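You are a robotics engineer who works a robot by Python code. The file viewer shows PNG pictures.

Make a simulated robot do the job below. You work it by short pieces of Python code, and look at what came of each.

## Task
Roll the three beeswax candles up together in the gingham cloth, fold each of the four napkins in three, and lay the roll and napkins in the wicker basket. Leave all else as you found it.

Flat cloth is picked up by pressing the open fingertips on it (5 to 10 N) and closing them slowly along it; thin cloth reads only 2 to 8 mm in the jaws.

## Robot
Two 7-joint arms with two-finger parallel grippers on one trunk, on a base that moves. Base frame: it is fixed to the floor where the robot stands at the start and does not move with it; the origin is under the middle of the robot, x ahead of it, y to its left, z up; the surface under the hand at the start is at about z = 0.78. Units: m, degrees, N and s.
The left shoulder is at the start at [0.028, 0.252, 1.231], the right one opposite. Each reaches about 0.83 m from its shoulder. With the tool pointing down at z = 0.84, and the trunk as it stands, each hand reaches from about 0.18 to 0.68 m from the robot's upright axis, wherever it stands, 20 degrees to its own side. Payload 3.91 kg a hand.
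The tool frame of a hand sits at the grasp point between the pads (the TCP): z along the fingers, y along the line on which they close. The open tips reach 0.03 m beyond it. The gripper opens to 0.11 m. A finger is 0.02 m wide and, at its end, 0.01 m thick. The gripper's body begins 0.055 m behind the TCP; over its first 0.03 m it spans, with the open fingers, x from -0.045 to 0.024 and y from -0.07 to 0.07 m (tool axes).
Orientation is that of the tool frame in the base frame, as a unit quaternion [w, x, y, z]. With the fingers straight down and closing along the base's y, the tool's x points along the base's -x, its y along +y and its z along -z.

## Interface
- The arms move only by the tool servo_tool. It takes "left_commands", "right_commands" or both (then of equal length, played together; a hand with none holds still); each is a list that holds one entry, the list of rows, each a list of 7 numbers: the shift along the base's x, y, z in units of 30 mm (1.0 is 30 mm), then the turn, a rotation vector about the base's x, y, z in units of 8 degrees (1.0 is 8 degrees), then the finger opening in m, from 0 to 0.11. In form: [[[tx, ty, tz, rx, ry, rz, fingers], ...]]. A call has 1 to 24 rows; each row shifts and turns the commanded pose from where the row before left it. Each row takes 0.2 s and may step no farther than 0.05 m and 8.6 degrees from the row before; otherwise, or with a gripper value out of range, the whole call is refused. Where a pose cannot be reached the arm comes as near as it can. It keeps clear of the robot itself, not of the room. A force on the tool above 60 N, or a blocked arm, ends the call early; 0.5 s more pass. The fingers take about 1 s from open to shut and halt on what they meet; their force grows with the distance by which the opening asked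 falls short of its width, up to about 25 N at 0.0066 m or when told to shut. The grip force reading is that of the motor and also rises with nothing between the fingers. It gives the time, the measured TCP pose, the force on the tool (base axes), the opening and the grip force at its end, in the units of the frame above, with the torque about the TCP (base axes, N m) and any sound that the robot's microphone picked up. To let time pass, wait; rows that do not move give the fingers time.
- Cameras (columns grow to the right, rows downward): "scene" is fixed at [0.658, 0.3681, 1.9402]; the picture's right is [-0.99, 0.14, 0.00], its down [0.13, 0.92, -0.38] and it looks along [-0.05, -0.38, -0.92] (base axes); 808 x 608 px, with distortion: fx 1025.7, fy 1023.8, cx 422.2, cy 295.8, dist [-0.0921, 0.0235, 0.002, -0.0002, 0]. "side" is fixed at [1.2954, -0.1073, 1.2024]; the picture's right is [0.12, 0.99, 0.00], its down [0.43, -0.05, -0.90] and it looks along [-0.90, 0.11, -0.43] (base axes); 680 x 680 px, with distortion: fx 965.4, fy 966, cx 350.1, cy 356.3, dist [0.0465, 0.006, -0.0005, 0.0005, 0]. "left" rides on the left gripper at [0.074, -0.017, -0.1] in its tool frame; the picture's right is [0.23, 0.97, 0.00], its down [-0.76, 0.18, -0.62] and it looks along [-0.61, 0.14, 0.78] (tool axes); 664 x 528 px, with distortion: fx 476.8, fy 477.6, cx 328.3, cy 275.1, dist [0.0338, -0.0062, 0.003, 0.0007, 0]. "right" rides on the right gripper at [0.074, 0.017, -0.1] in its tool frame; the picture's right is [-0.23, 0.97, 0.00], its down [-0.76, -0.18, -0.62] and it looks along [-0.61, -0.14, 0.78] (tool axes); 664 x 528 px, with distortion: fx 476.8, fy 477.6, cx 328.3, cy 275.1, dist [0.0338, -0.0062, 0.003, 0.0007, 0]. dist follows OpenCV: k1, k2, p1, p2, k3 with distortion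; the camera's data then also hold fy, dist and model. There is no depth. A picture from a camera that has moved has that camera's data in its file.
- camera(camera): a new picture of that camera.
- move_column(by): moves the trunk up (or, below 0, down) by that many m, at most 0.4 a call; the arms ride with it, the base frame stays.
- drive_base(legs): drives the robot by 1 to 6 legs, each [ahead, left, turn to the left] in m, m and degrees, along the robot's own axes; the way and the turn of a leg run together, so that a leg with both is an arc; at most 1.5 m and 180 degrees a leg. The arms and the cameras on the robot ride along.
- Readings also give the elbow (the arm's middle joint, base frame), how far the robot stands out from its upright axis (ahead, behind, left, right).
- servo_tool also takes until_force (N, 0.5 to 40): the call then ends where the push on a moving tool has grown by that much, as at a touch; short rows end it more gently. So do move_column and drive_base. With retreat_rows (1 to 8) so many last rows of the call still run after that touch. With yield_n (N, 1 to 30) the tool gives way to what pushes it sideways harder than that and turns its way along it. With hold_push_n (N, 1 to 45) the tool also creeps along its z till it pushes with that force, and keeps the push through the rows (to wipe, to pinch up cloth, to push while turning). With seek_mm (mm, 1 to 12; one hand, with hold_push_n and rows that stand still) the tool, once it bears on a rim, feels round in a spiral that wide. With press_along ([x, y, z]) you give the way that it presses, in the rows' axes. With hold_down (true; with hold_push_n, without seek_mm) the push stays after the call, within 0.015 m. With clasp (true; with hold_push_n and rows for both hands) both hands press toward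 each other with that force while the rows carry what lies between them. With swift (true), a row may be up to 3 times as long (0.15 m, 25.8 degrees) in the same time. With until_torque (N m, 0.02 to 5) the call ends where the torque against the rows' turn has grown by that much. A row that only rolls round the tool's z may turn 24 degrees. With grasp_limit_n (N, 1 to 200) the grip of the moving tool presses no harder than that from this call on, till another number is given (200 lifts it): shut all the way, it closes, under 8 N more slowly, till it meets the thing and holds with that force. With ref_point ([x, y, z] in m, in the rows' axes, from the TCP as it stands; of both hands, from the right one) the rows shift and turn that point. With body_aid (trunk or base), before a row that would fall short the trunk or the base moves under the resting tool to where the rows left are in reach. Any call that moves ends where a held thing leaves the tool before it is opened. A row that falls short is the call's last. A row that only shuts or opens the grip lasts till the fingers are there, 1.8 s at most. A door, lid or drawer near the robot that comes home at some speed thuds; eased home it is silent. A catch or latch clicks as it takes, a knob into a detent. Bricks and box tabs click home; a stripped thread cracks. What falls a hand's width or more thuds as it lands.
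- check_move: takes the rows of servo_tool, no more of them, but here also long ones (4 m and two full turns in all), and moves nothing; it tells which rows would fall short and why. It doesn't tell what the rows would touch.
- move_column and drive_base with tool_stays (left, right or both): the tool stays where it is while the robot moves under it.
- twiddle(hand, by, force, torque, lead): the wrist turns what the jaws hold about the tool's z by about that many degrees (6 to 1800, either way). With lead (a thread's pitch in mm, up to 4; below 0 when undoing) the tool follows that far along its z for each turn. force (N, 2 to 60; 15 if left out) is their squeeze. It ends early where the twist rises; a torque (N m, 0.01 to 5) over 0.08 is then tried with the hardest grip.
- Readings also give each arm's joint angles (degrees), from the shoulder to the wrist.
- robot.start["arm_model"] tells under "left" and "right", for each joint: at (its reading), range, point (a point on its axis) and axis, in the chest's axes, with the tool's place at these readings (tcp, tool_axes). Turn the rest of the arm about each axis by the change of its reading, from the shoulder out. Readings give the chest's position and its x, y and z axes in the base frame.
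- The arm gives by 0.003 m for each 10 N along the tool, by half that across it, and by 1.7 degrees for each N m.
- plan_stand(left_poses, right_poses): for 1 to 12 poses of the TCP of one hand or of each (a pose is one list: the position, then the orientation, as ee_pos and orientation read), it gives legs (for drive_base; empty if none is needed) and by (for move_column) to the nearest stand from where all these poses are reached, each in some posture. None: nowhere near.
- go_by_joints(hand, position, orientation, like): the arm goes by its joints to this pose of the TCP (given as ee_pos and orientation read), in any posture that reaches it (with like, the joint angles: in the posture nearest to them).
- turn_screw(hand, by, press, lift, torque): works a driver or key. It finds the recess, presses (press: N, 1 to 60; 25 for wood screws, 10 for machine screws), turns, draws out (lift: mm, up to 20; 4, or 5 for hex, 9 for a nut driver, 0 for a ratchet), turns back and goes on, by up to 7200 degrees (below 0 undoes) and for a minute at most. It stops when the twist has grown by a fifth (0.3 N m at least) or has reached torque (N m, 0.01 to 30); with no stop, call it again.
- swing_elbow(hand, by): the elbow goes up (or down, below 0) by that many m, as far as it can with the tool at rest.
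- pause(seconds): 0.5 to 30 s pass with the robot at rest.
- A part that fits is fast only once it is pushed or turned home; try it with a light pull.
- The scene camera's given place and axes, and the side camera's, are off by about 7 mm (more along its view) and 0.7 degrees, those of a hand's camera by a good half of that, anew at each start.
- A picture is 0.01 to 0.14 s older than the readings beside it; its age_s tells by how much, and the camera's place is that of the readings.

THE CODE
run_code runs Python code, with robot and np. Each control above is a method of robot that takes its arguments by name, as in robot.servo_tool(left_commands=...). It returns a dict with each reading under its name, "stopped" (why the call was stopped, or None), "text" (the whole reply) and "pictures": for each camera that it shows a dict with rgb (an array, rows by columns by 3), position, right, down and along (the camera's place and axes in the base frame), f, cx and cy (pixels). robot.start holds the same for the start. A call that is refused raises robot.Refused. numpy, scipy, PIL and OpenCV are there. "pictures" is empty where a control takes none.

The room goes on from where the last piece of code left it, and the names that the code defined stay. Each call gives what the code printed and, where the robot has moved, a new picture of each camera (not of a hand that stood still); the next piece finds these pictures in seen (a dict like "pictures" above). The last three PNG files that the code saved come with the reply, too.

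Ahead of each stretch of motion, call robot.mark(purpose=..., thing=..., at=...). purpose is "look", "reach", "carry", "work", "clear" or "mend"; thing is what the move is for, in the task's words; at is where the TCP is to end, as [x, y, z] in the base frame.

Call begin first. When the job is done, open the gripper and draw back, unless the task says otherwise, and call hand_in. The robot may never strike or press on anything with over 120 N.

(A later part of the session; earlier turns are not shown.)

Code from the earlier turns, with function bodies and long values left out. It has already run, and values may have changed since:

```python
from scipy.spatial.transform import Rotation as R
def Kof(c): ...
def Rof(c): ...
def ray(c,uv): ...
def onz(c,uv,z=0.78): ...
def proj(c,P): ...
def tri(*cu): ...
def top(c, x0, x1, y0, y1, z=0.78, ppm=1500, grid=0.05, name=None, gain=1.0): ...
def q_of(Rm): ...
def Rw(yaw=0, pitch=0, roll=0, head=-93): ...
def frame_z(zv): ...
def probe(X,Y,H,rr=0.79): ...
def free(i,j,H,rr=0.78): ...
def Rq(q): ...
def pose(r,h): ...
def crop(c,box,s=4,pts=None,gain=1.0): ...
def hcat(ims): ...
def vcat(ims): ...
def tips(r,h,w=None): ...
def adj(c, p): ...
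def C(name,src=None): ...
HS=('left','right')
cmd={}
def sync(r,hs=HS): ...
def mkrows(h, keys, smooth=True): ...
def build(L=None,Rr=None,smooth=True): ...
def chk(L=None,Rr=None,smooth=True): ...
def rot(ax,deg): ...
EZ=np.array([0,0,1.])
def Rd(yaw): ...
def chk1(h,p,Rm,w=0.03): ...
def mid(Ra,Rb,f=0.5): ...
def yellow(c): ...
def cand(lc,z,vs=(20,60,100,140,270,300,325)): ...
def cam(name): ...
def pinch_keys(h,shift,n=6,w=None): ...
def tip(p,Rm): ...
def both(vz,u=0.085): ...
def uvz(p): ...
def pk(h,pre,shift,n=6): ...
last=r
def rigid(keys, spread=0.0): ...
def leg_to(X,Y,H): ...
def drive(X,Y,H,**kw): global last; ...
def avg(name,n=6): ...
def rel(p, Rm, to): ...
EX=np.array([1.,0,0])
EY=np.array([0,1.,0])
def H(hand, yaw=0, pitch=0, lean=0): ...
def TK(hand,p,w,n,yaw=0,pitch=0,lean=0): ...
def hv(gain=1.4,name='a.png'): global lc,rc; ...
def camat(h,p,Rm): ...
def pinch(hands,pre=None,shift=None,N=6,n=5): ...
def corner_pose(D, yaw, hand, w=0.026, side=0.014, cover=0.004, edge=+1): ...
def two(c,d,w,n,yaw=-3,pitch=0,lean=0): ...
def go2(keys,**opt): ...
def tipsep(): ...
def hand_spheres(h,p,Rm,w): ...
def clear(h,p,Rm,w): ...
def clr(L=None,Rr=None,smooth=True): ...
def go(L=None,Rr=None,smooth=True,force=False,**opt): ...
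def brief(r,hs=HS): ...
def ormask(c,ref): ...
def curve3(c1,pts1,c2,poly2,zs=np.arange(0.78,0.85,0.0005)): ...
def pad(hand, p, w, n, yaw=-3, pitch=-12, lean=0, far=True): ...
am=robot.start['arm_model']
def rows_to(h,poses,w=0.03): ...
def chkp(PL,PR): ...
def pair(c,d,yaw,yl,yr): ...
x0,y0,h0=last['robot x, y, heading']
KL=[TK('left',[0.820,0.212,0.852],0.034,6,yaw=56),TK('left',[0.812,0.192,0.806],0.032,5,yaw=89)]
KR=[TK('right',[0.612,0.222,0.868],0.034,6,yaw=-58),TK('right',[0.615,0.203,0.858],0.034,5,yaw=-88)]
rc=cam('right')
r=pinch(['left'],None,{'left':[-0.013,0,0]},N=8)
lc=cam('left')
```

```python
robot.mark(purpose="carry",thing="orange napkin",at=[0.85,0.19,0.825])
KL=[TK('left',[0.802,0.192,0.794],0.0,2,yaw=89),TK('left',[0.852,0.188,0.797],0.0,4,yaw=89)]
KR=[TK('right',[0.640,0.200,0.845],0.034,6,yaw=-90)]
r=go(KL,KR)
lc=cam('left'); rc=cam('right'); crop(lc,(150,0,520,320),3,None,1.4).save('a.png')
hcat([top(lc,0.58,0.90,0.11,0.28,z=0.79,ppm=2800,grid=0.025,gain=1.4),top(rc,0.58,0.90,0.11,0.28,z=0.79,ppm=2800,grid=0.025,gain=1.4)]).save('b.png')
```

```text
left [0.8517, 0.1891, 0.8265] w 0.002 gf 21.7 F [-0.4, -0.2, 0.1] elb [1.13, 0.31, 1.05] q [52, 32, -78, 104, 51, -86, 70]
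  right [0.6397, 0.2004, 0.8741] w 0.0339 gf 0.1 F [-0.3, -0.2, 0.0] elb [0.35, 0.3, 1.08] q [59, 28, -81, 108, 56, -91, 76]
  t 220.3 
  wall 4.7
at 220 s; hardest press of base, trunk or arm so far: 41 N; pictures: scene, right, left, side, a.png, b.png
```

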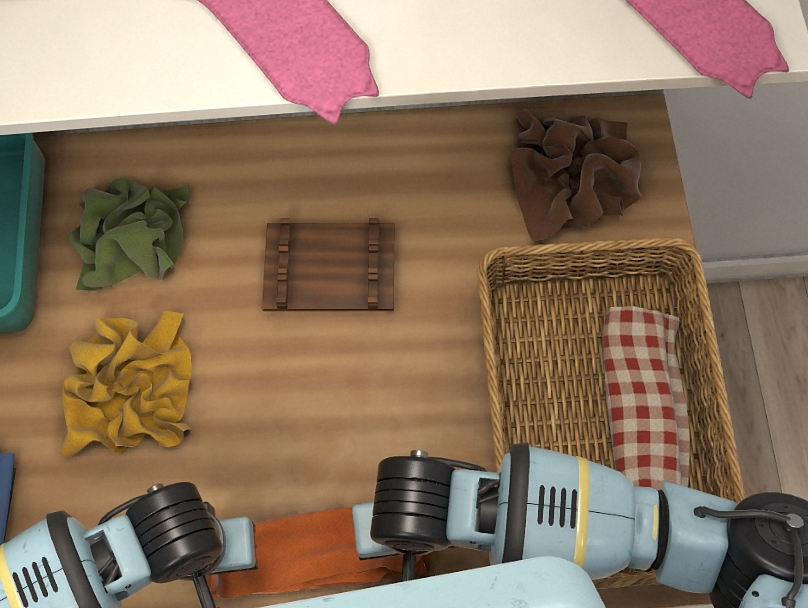

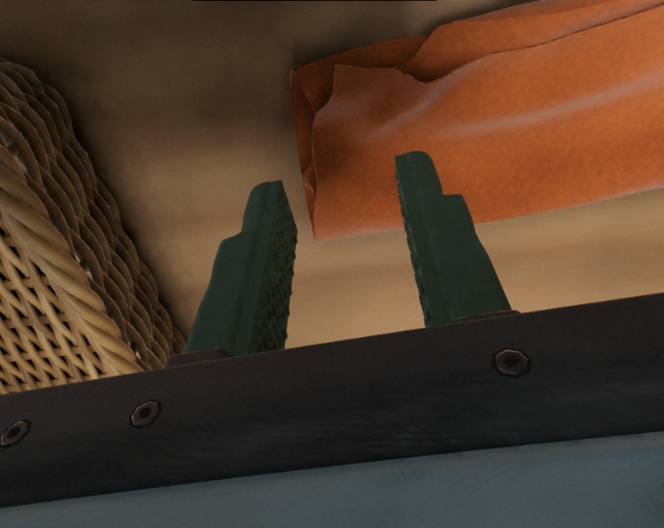

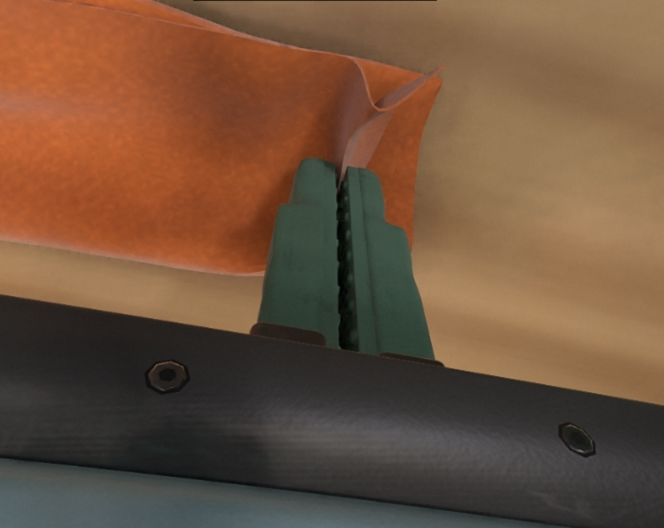

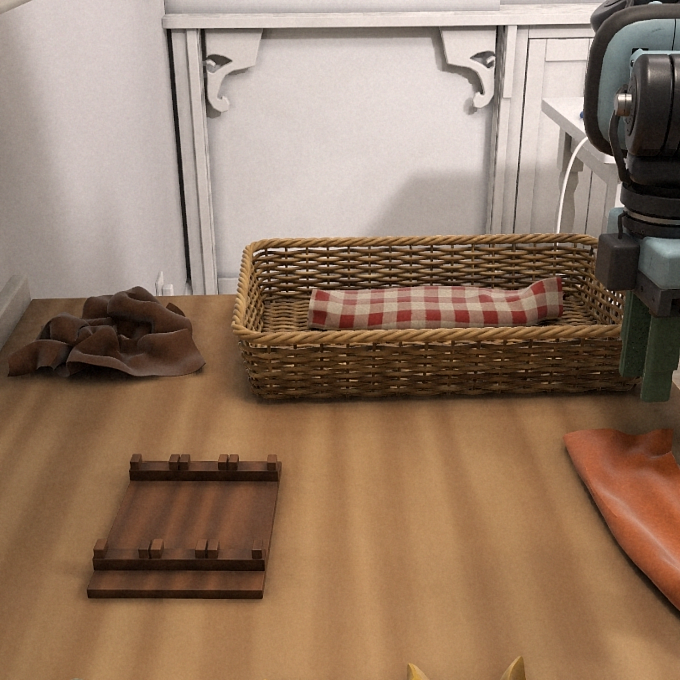

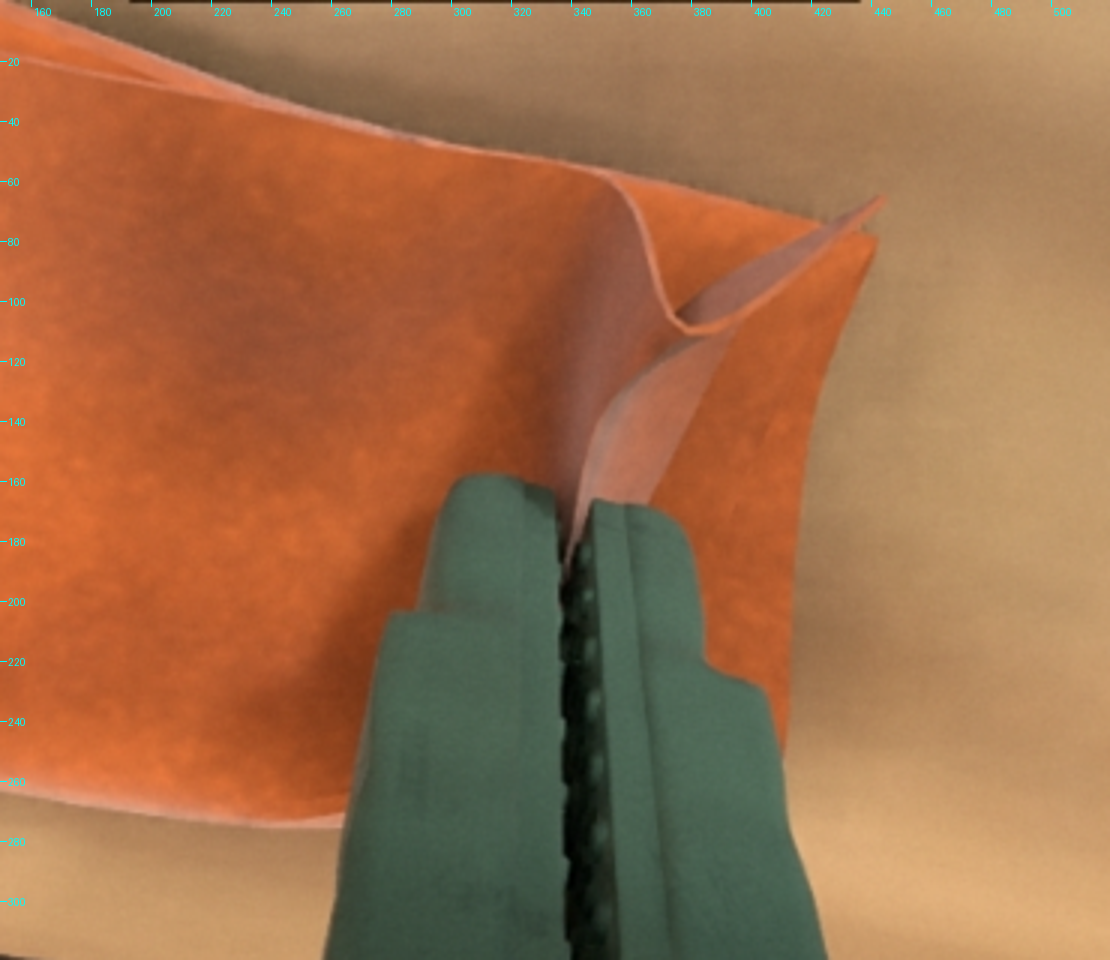

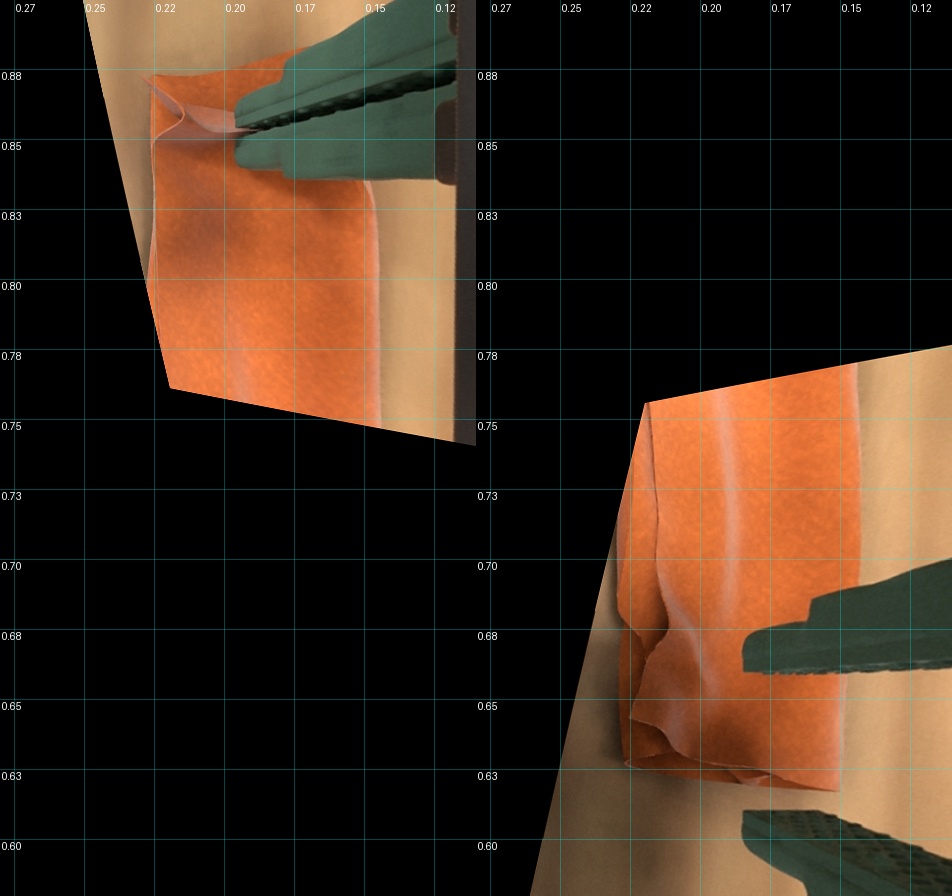

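```python
robot.mark(purpose="reach",thing="orange napkin: right end",at=[0.685,0.189,0.812])
r=go(None,[TK('right',[0.6635,0.190,0.805],0.054,3,yaw=-93),TK('right',[0.6640,0.189,0.787],0.054,2,yaw=-93)])
t0=np.array(r['right_wrist_torque']); f0=np.array(r['right_contact_force'])
def press(hands,N=8,n=4,dz=0.002):
    K={h:[(cmd[h][0]-dz*EZ,None,None,1),(None,None,None,n-1)] for h in hands}
    r=go(K.get('left'),K.get('right'),smooth=False,hold_push_n=N,press_along=[0,0,-1])
    for h in hands:
        F=np.array(r[h+'_contact_force']);T=np.array(r[h+'_wrist_torque'])
        cmd[h][0]=cmd[h][0]-0.0003*F[2]*EZ
        print(h,'F',F,'T',T,'load at dx,dy',round((-T[1]-0.03*F[0])/max(F[2],.1),4),round((T[0]-0.03*F[1])/max(F[2],.1),4))
    return r
print(t0,f0)
r=press(['right'])
rc=cam('right'); crop(rc,(150,0,520,320),3,None,1.5).save('a.png')
```

```text
right [0.663, 0.1892, 0.8158] w 0.0541 gf 0.1 F [-0.2, -0.3, 0.0] elb [0.38, 0.3, 1.05] q [55, 23, -83, 97, 51, -84, 76]
  t 221.7 
  wall 3.9
[0.05 0.   0.01] [-0.2 -0.3  0. ]
  right [0.6635, 0.1891, 0.8118] w 0.0542 gf 0.1 F [-0.4, 1.2, 7.3] elb [0.38, 0.3, 1.05] q [55, 22, -83, 96, 50, -85, 76]
  t 222.9 
  wall 3.7
right F [-0.4  1.2  7.3] T [ 0.02  0.26 -0.03] load at dx,dy -0.034 -0.0022
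at 223 s; hardest press of base, trunk or arm so far: 41 N; pictures: scene, right, side, a.png
```

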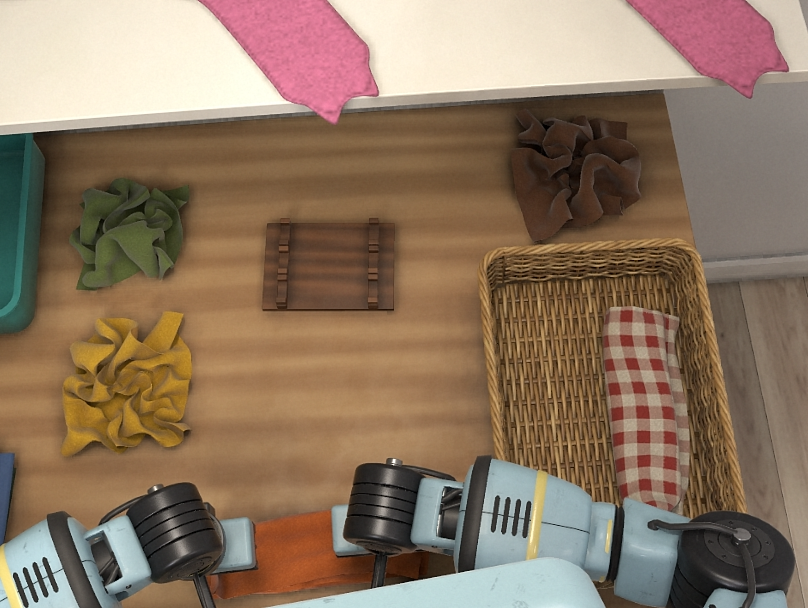

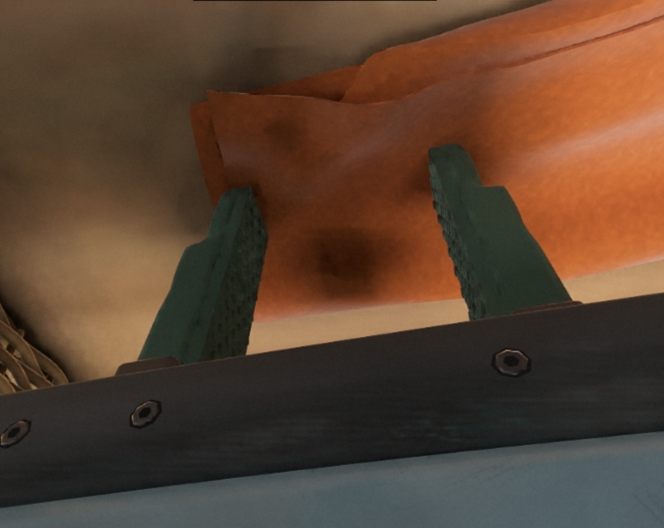

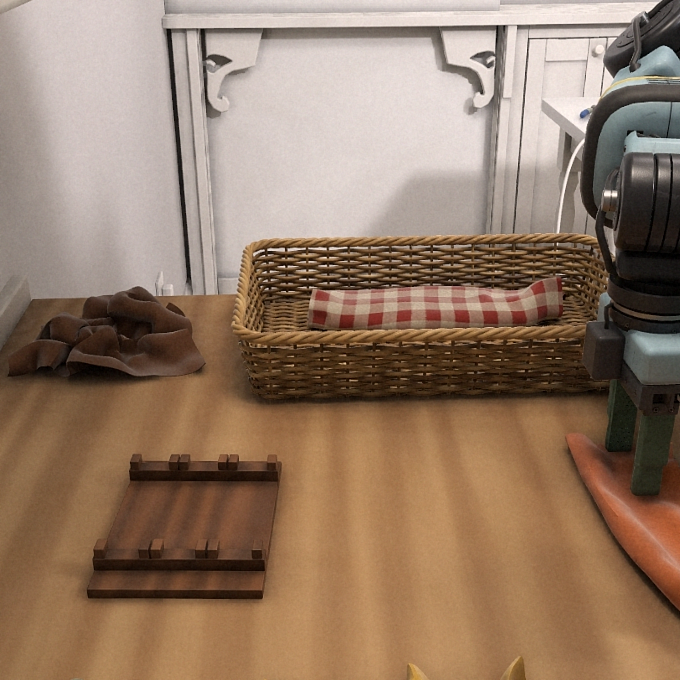

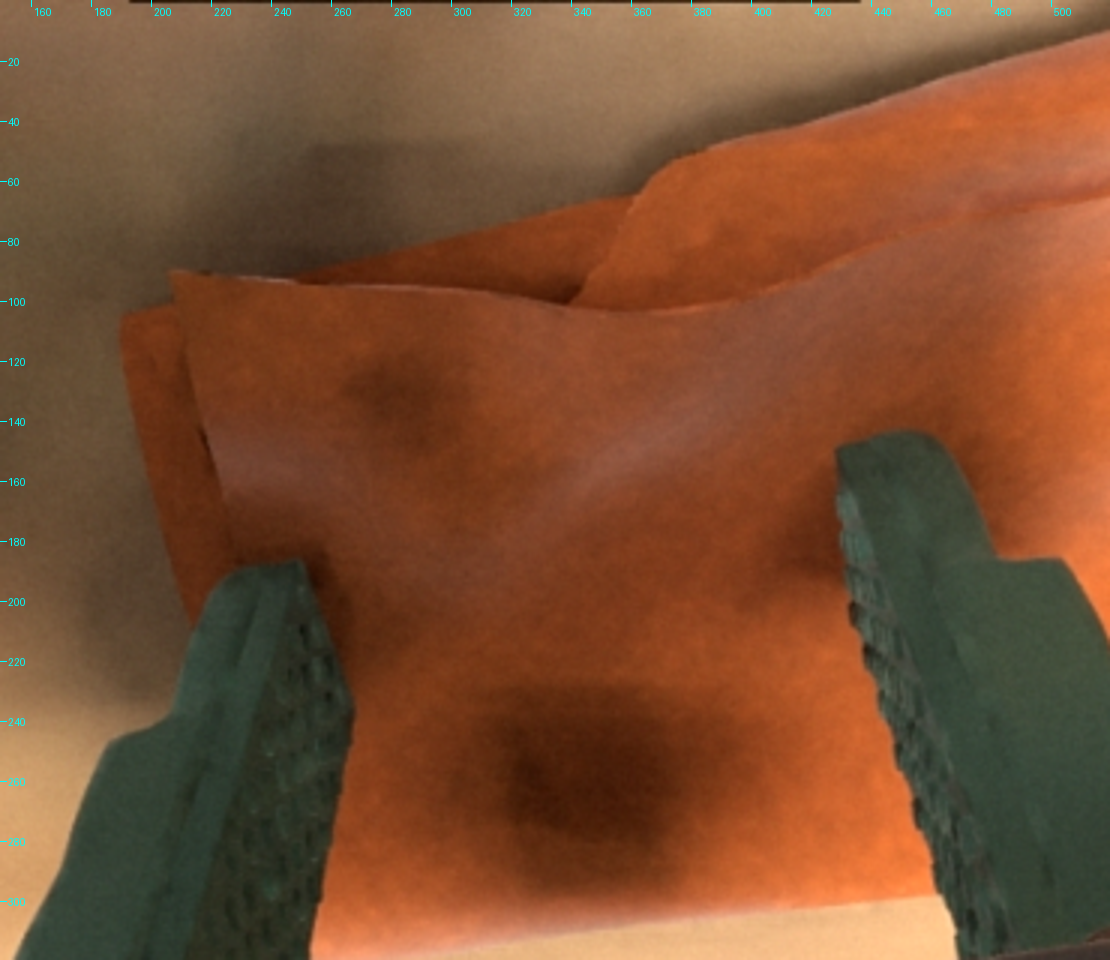

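```python
print(pose(last,'right')[1].round(4)); print(pose(last,'left')[1].round(4))
def load(r,h):
    F=np.array(r[h+'_contact_force']);T=np.array(r[h+'_wrist_torque'])
    return F,T,round((-T[1]-0.03*F[0])/max(F[2],.1),4),round((T[0]-0.03*F[1])/max(F[2],.1),4)
p,Rm,w=cmd['right']; Q=rot(EY,1.2); piv=p+np.array([-0.03,0,-0.03])
r=go(None,[(piv+Q@(p-piv),Q@Rm,None,1),(None,None,None,2)],smooth=False,hold_push_n=8,press_along=[0,0,-1])
cmd['right'][0]=cmd['right'][0]-0.0003*r['right_contact_force'][2]*EZ
print(load(r,'right')); print(pose(last,'right')[1].round(4))
```

```text
[[ 5.650e-02  9.984e-01 -1.000e-04]
 [ 9.984e-01 -5.650e-02 -2.800e-03]
 [-2.800e-03  1.000e-04 -1.000e+00]]
[[ 0.0141  0.9999 -0.0042]
 [ 0.9999 -0.0141  0.0014]
 [ 0.0014 -0.0043 -1.    ]]
  right [0.6639, 0.189, 0.8114] w 0.0542 gf 0.3 F [-0.6, 1.6, 7.8] elb [0.38, 0.3, 1.05] q [55, 22, -83, 96, 50, -85, 76]
  t 223.6 
  wall 2.4
(array([-0.6,  1.6,  7.8]), array([ 0.04,  0.21, -0.04]), np.float64(-0.0246), np.float64(-0.001))
[[ 0.0565  0.9983 -0.0142]
 [ 0.9984 -0.0565 -0.0024]
 [-0.0032 -0.0141 -0.9999]]
at 224 s; hardest press of base, trunk or arm so far: 41 N; pictures: scene, side
```

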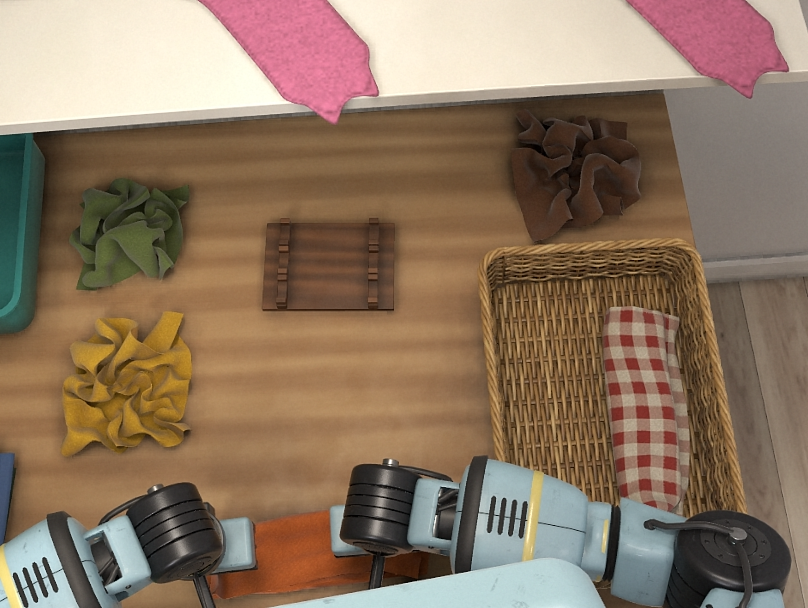

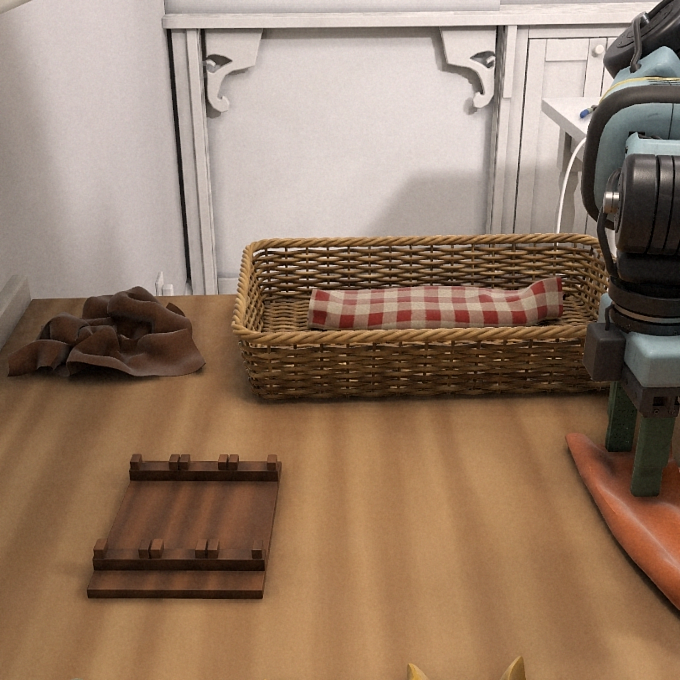

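```python
p,Rm,w=cmd['right']; tp=p+0.03*Rm[:,2]
def tk(tp,Q,w,n): return (tp-0.03*Q[:,2],Q,w,n)
K=[tk(tp-0.0003*EZ,rot(EY,1.5)@Rm,0.054,1),tk(tp+[0.022,-0.001,-0.0003],rot(EY,4)@Rm,0.009,8),tk(tp+[0.025,-0.001,-0.0003],rot(EY,4)@Rm,0.0,1),(None,None,0.0,2)]
r=go(None,K,smooth=False,hold_push_n=9,press_along=[0,0,-1])
cmd['right'][0]=cmd['right'][0]-0.0003*r['right_contact_force'][2]*EZ
print(load(r,'right'))
rc=cam('right'); crop(rc,(150,0,520,320),3,None,1.5).save('a.png')
```

```text
right [0.6901, 0.1876, 0.8115] w 0.0031 gf 9.9 F [-2.4, 0.2, 9.5] elb [0.42, 0.29, 1.05] q [56, 15, -84, 91, 49, -89, 78]
  t 226.2 
  wall 11.7
(array([-2.4,  0.2,  9.5]), array([0.04, 0.04, 0.  ]), np.float64(0.0034), np.float64(0.0036))
at 226 s; hardest press of base, trunk or arm so far: 41 N; pictures: scene, right, side, a.png
```

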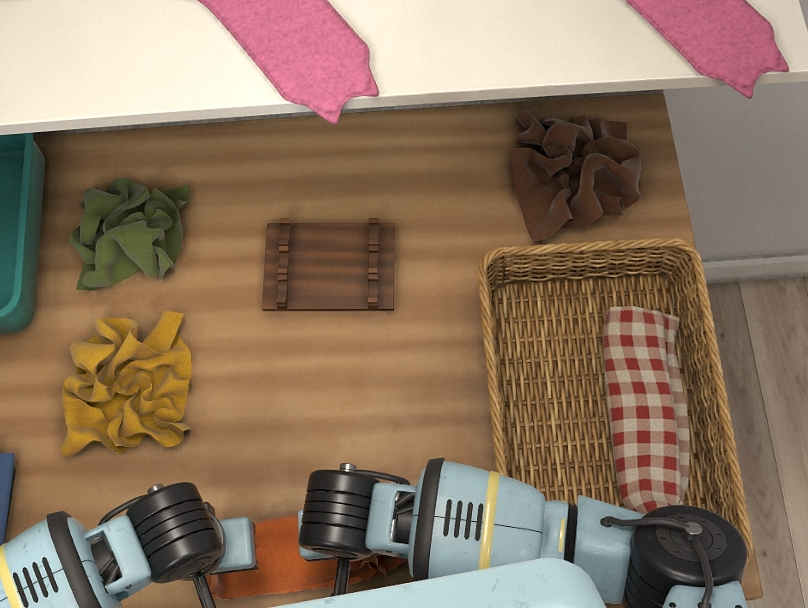

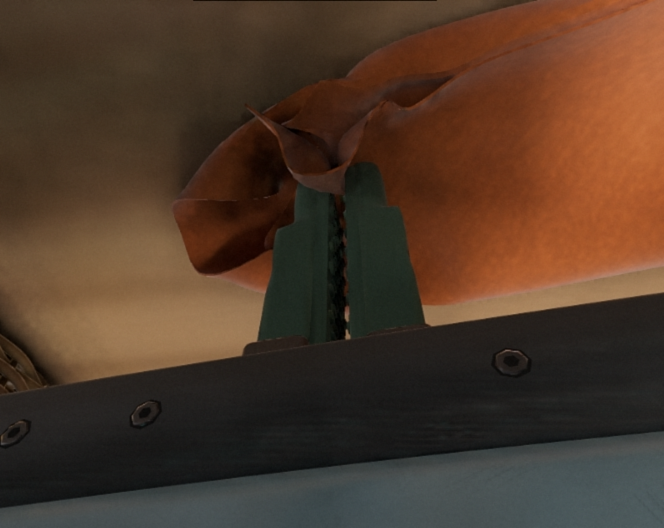

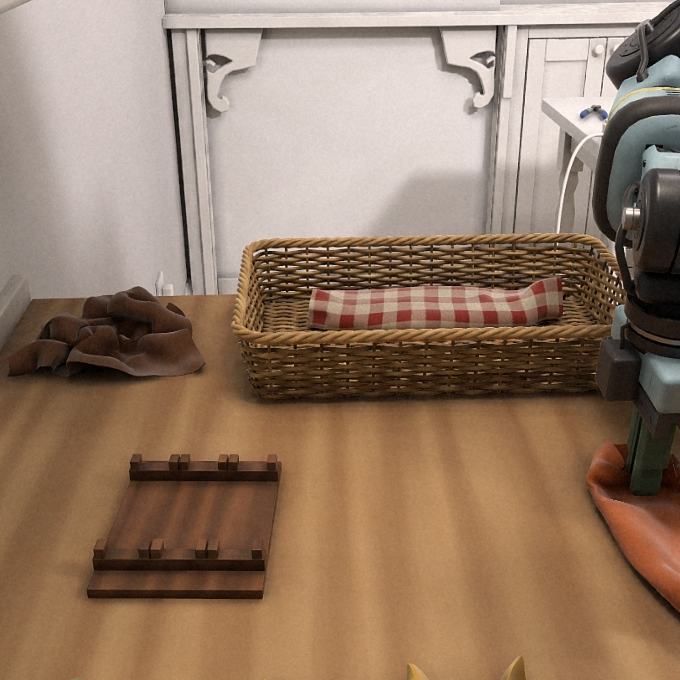

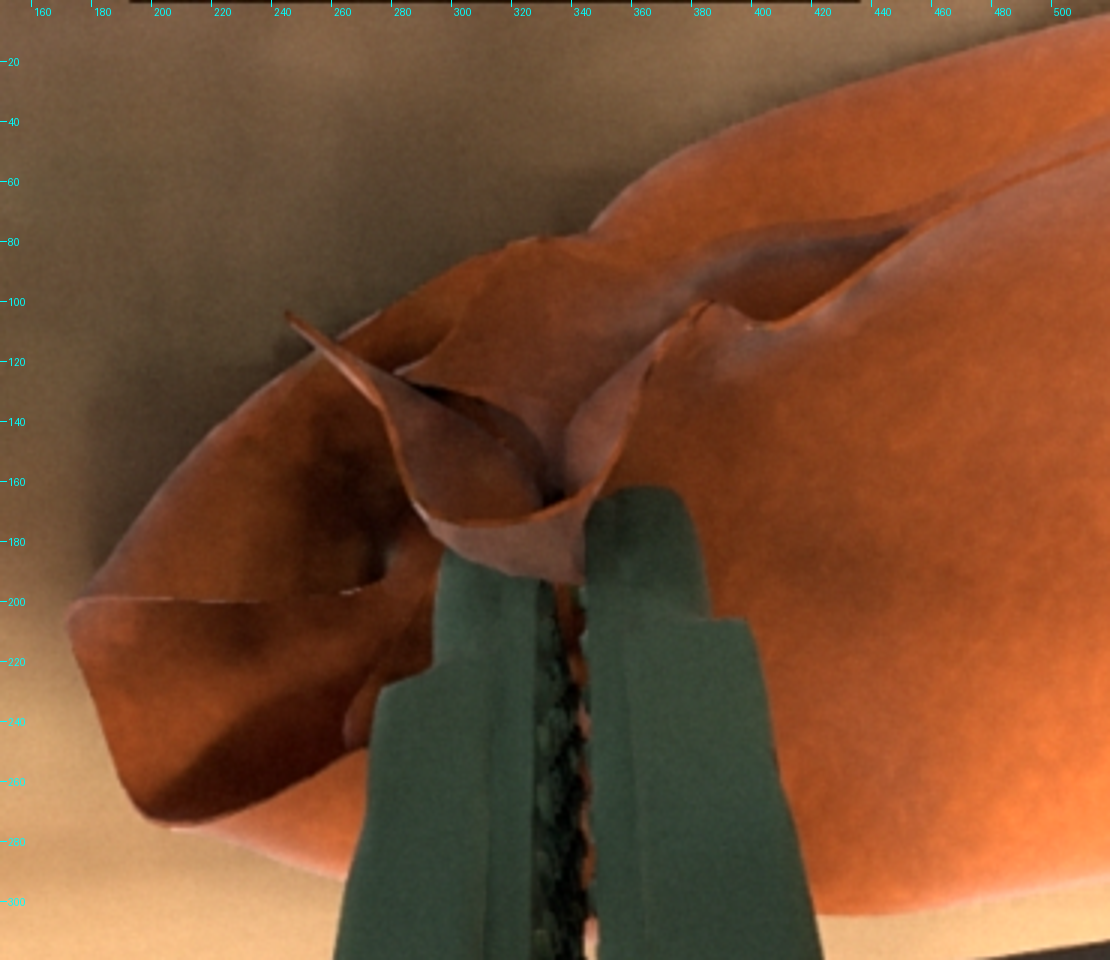

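```python
robot.mark(purpose="mend",thing="orange napkin: undo the end pinches",at=[0.76,0.19,0.815])
p,Rm,w=cmd['right']; tp=p+0.03*Rm[:,2]; R0=H('right',-93)
KR=[tk(tp+[-0.004,0,0],rot(EY,2)@R0,0.011,1),tk(tp+[-0.030,0.001,0],rot(EY,0)@R0,0.062,7)]
r=go(None,KR,smooth=False,hold_push_n=5,press_along=[0,0,-1])
cmd['right'][0]=cmd['right'][0]-0.0003*r['right_contact_force'][2]*EZ
print(load(r,'right'))
rc=cam('right'); crop(rc,(100,0,520,320),2.6,None,1.5).save('a.png')
```

```text
right [0.6604, 0.1885, 0.8113] w 0.0612 gf 0.1 F [3.5, 0.2, 6.2] elb [0.38, 0.3, 1.05] q [54, 22, -82, 96, 50, -85, 75]
  t 228.2 
  wall 7.0
(array([3.5, 0.2, 6.2]), array([0.02, 0.12, 0.01]), np.float64(-0.0363), np.float64(0.0023))
at 228 s; hardest press of base, trunk or arm so far: 41 N; pictures: scene, right, side, a.png
```

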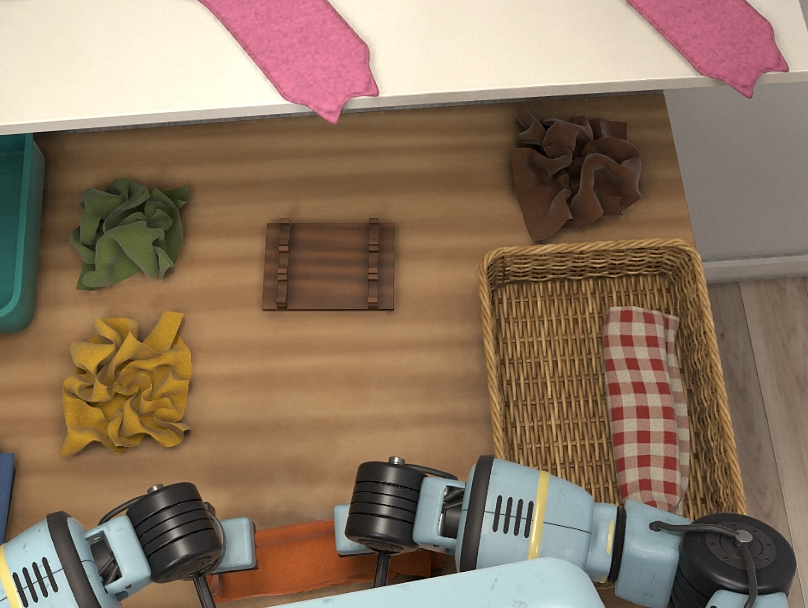

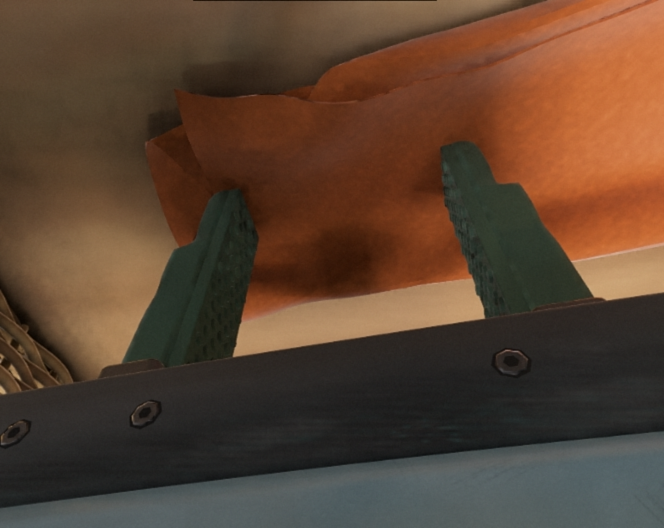

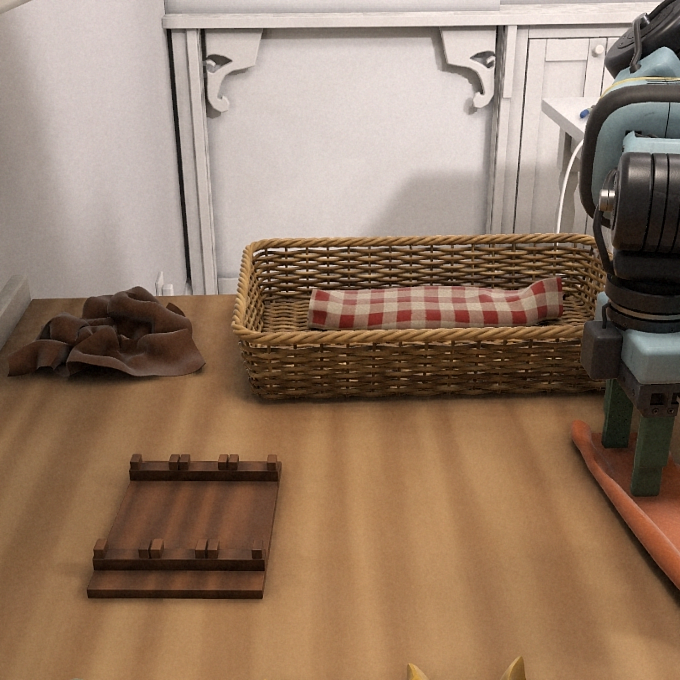

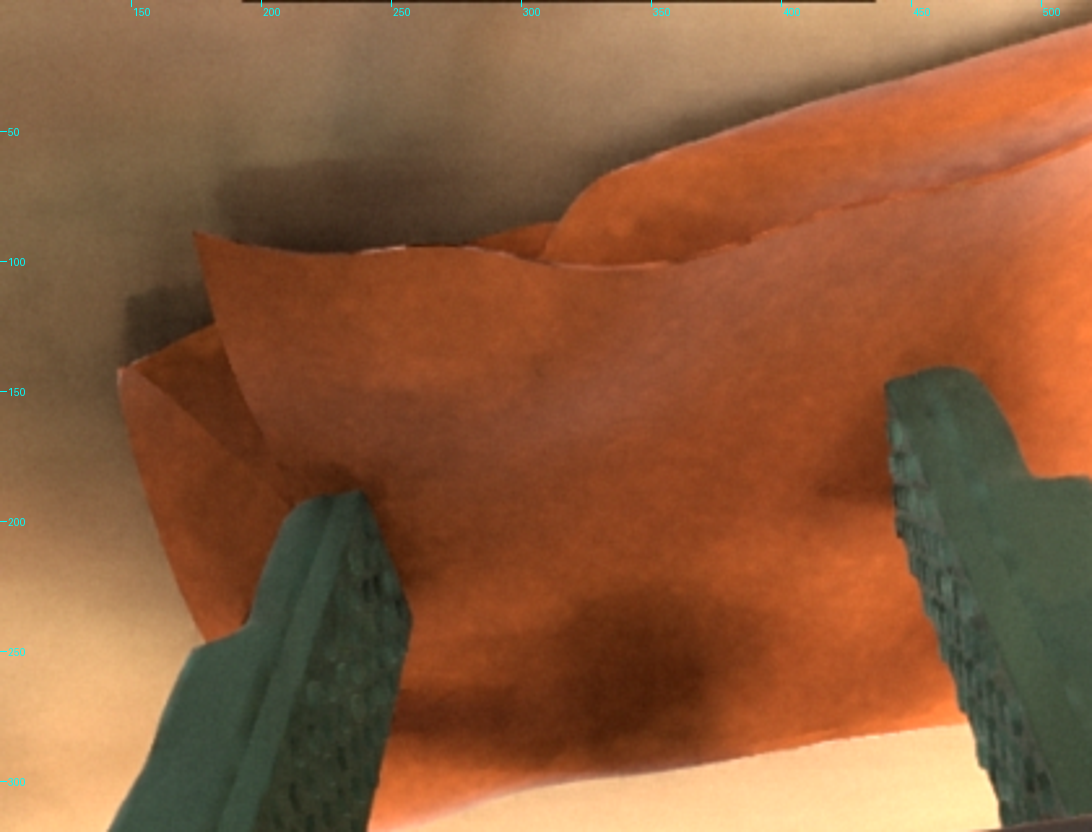

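```python
robot.mark(purpose="reach",thing="orange napkin: near fold",at=[0.745,0.215,0.87])
pl=cmd['left'][0]; pr=cmd['right'][0]
KL=[TK('left',[0.857,0.188,0.799],0.02,2,yaw=89),TK('left',[0.858,0.190,0.822],0.036,2,yaw=80),TK('left',[0.838,0.205,0.84],0.036,10,yaw=-2)]
KR=[TK('right',[pr[0],pr[1],0.795],0.06,2,yaw=-93),TK('right',[pr[0],pr[1]+0.002,0.822],0.055,2,yaw=-84),TK('right',[0.655,0.205,0.84],0.036,10,yaw=-2)]
r=go(KL,KR)
sc=avg('scene',4); lc=cam('left'); rc=cam('right')
hcat([top(sc,0.58,0.91,0.11,0.28,z=0.79,ppm=2800,grid=0.025,gain=1.4),top(lc,0.58,0.91,0.11,0.28,z=0.79,ppm=2800,grid=0.025,gain=1.4),top(rc,0.58,0.91,0.11,0.28,z=0.79,ppm=2800,grid=0.025,gain=1.4)]).save('b.png')
```

```text
off right [-3.3  0.8 -0.5] 0.6
  left [0.8373, 0.2052, 0.869] w 0.0361 gf 0.1 F [-0.4, -0.3, 0.0] elb [1.13, 0.27, 1.11] q [67, 32, -92, 111, 59, -83, -9]
  right [0.6517, 0.2058, 0.8695] w 0.0364 gf 0.1 F [0.0, 0.1, 0.2] elb [0.36, 0.27, 1.11] q [69, 26, -94, 108, 61, -83, -5]
  t 231.5 
  wall 5.2
at 231 s; hardest press of base, trunk or arm so far: 41 N; pictures: scene, right, left, side, b.png
```

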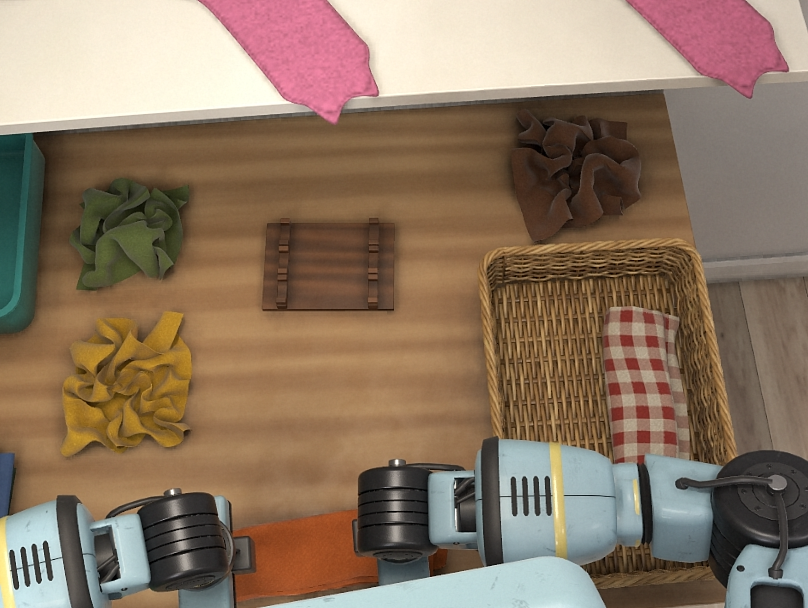

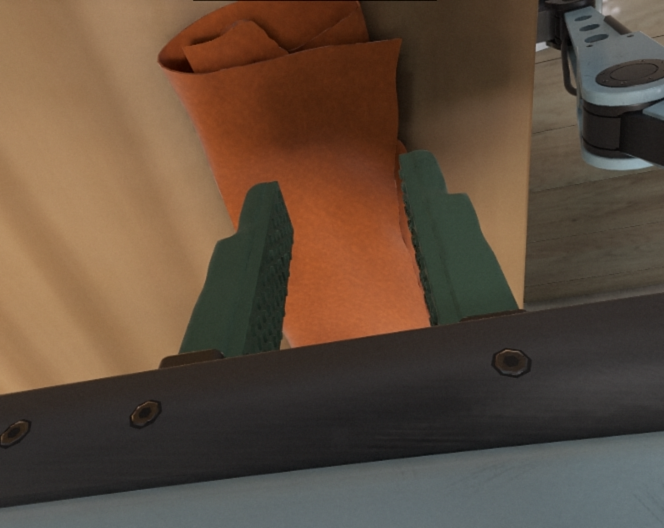

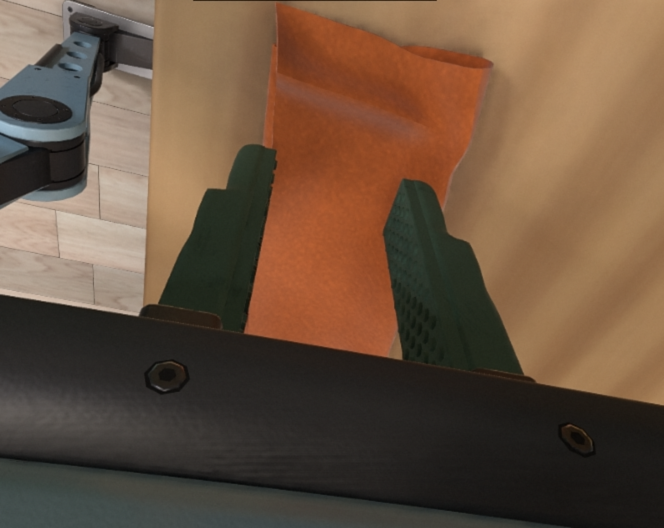

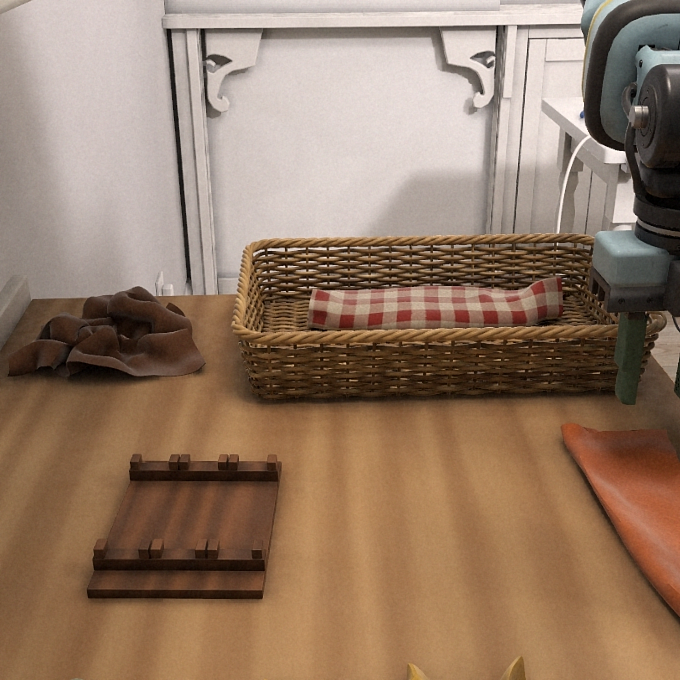

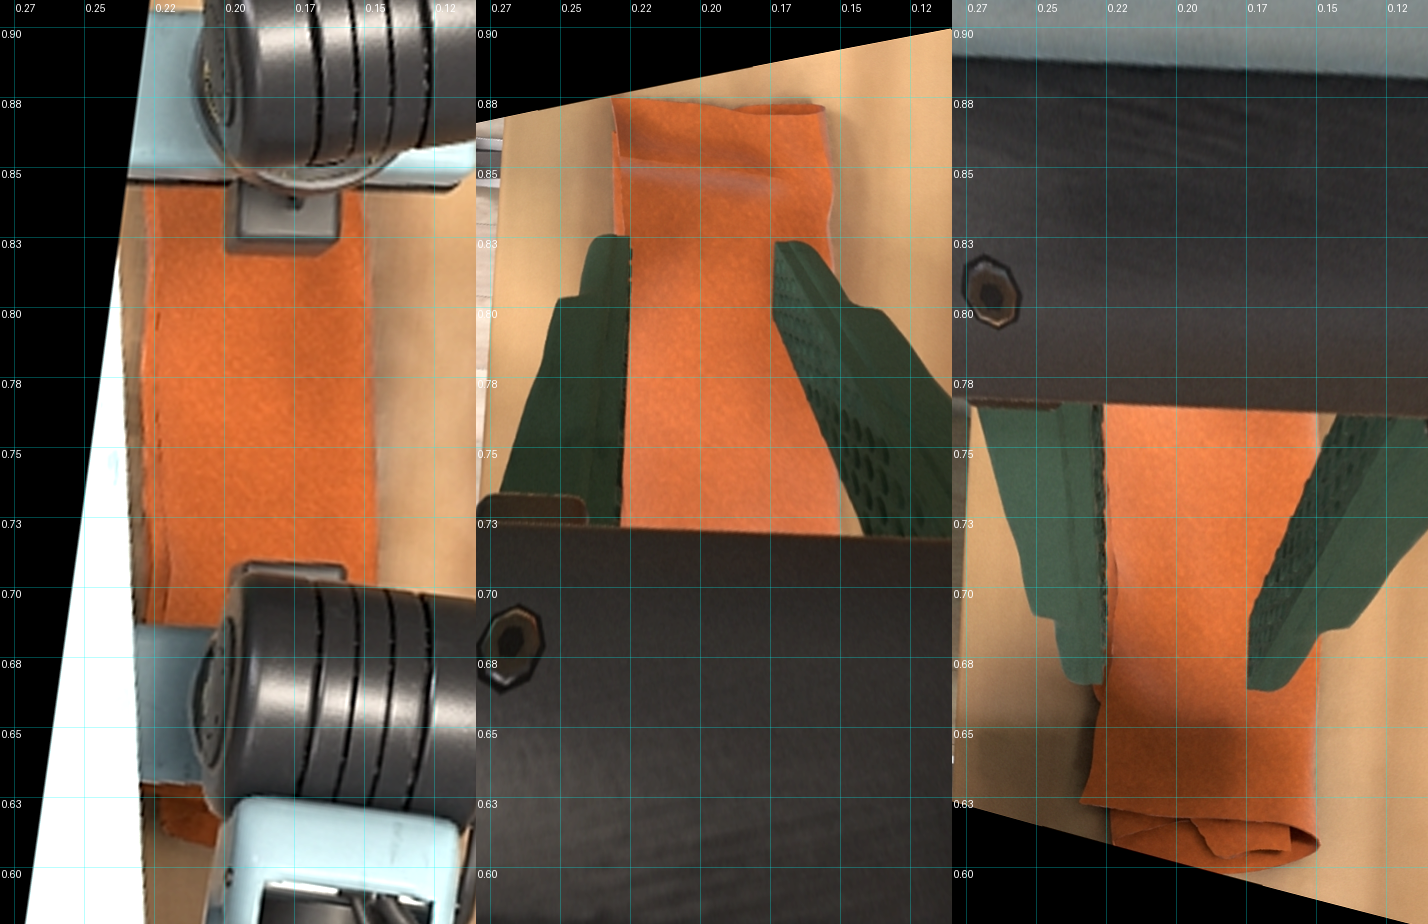

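```python
robot.mark(purpose="reach",thing="orange napkin: near fold",at=[0.752,0.207,0.812])
KL=[TK('left',[0.830,0.2215,0.803],0.034,3,yaw=0,pitch=2.5),TK('left',[0.830,0.2215,0.7865],0.034,2,yaw=0,pitch=2.5)]
KR=[TK('right',[0.677,0.2225,0.803],0.036,3,yaw=0,pitch=2.5),TK('right',[0.677,0.2225,0.7865],0.036,2,yaw=0,pitch=2.5)]
r=go(KL,KR); print([r[h+'_wrist_torque'] for h in HS])
r=press(HS,N=8)
hv()
```

```text
off right [-2.8  0.1 -0.3] 0.7
  left [0.8294, 0.2239, 0.8159] w 0.0331 gf 0.2 F [-0.3, -0.4, 0.0] elb [1.12, 0.28, 1.08] q [61, 30, -96, 108, 50, -79, -5]
  right [0.6742, 0.2239, 0.8162] w 0.0364 gf 0.1 F [0.1, 0.0, 0.2] elb [0.38, 0.27, 1.09] q [64, 22, -99, 103, 53, -78, -2]
  t 233.0 
  wall 1.7
[[0.07, -0.02, 0.02], [0.0, 0.04, 0.0]]
  left [0.8293, 0.2238, 0.8113] w 0.0331 gf 0.1 F [2.2, -1.0, 9.4] elb [1.12, 0.29, 1.08] q [61, 30, -96, 107, 50, -78, -5]
  right [0.674, 0.2242, 0.8099] w 0.0363 gf 0.2 F [-2.8, -0.4, 12.1] elb [0.38, 0.28, 1.08] q [64, 22, -99, 102, 52, -78, -3]
  t 234.0 
  wall 2.4
left F [ 2.2 -1.   9.4] T [ 0.1  -0.1  -0.04] load at dx,dy 0.0036 0.0138
right F [-2.8 -0.4 12.1] T [0.09 0.01 0.03] load at dx,dy 0.0061 0.0084
at 234 s; hardest press of base, trunk or arm so far: 41 N; pictures: scene, right, left, side, a.png
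```

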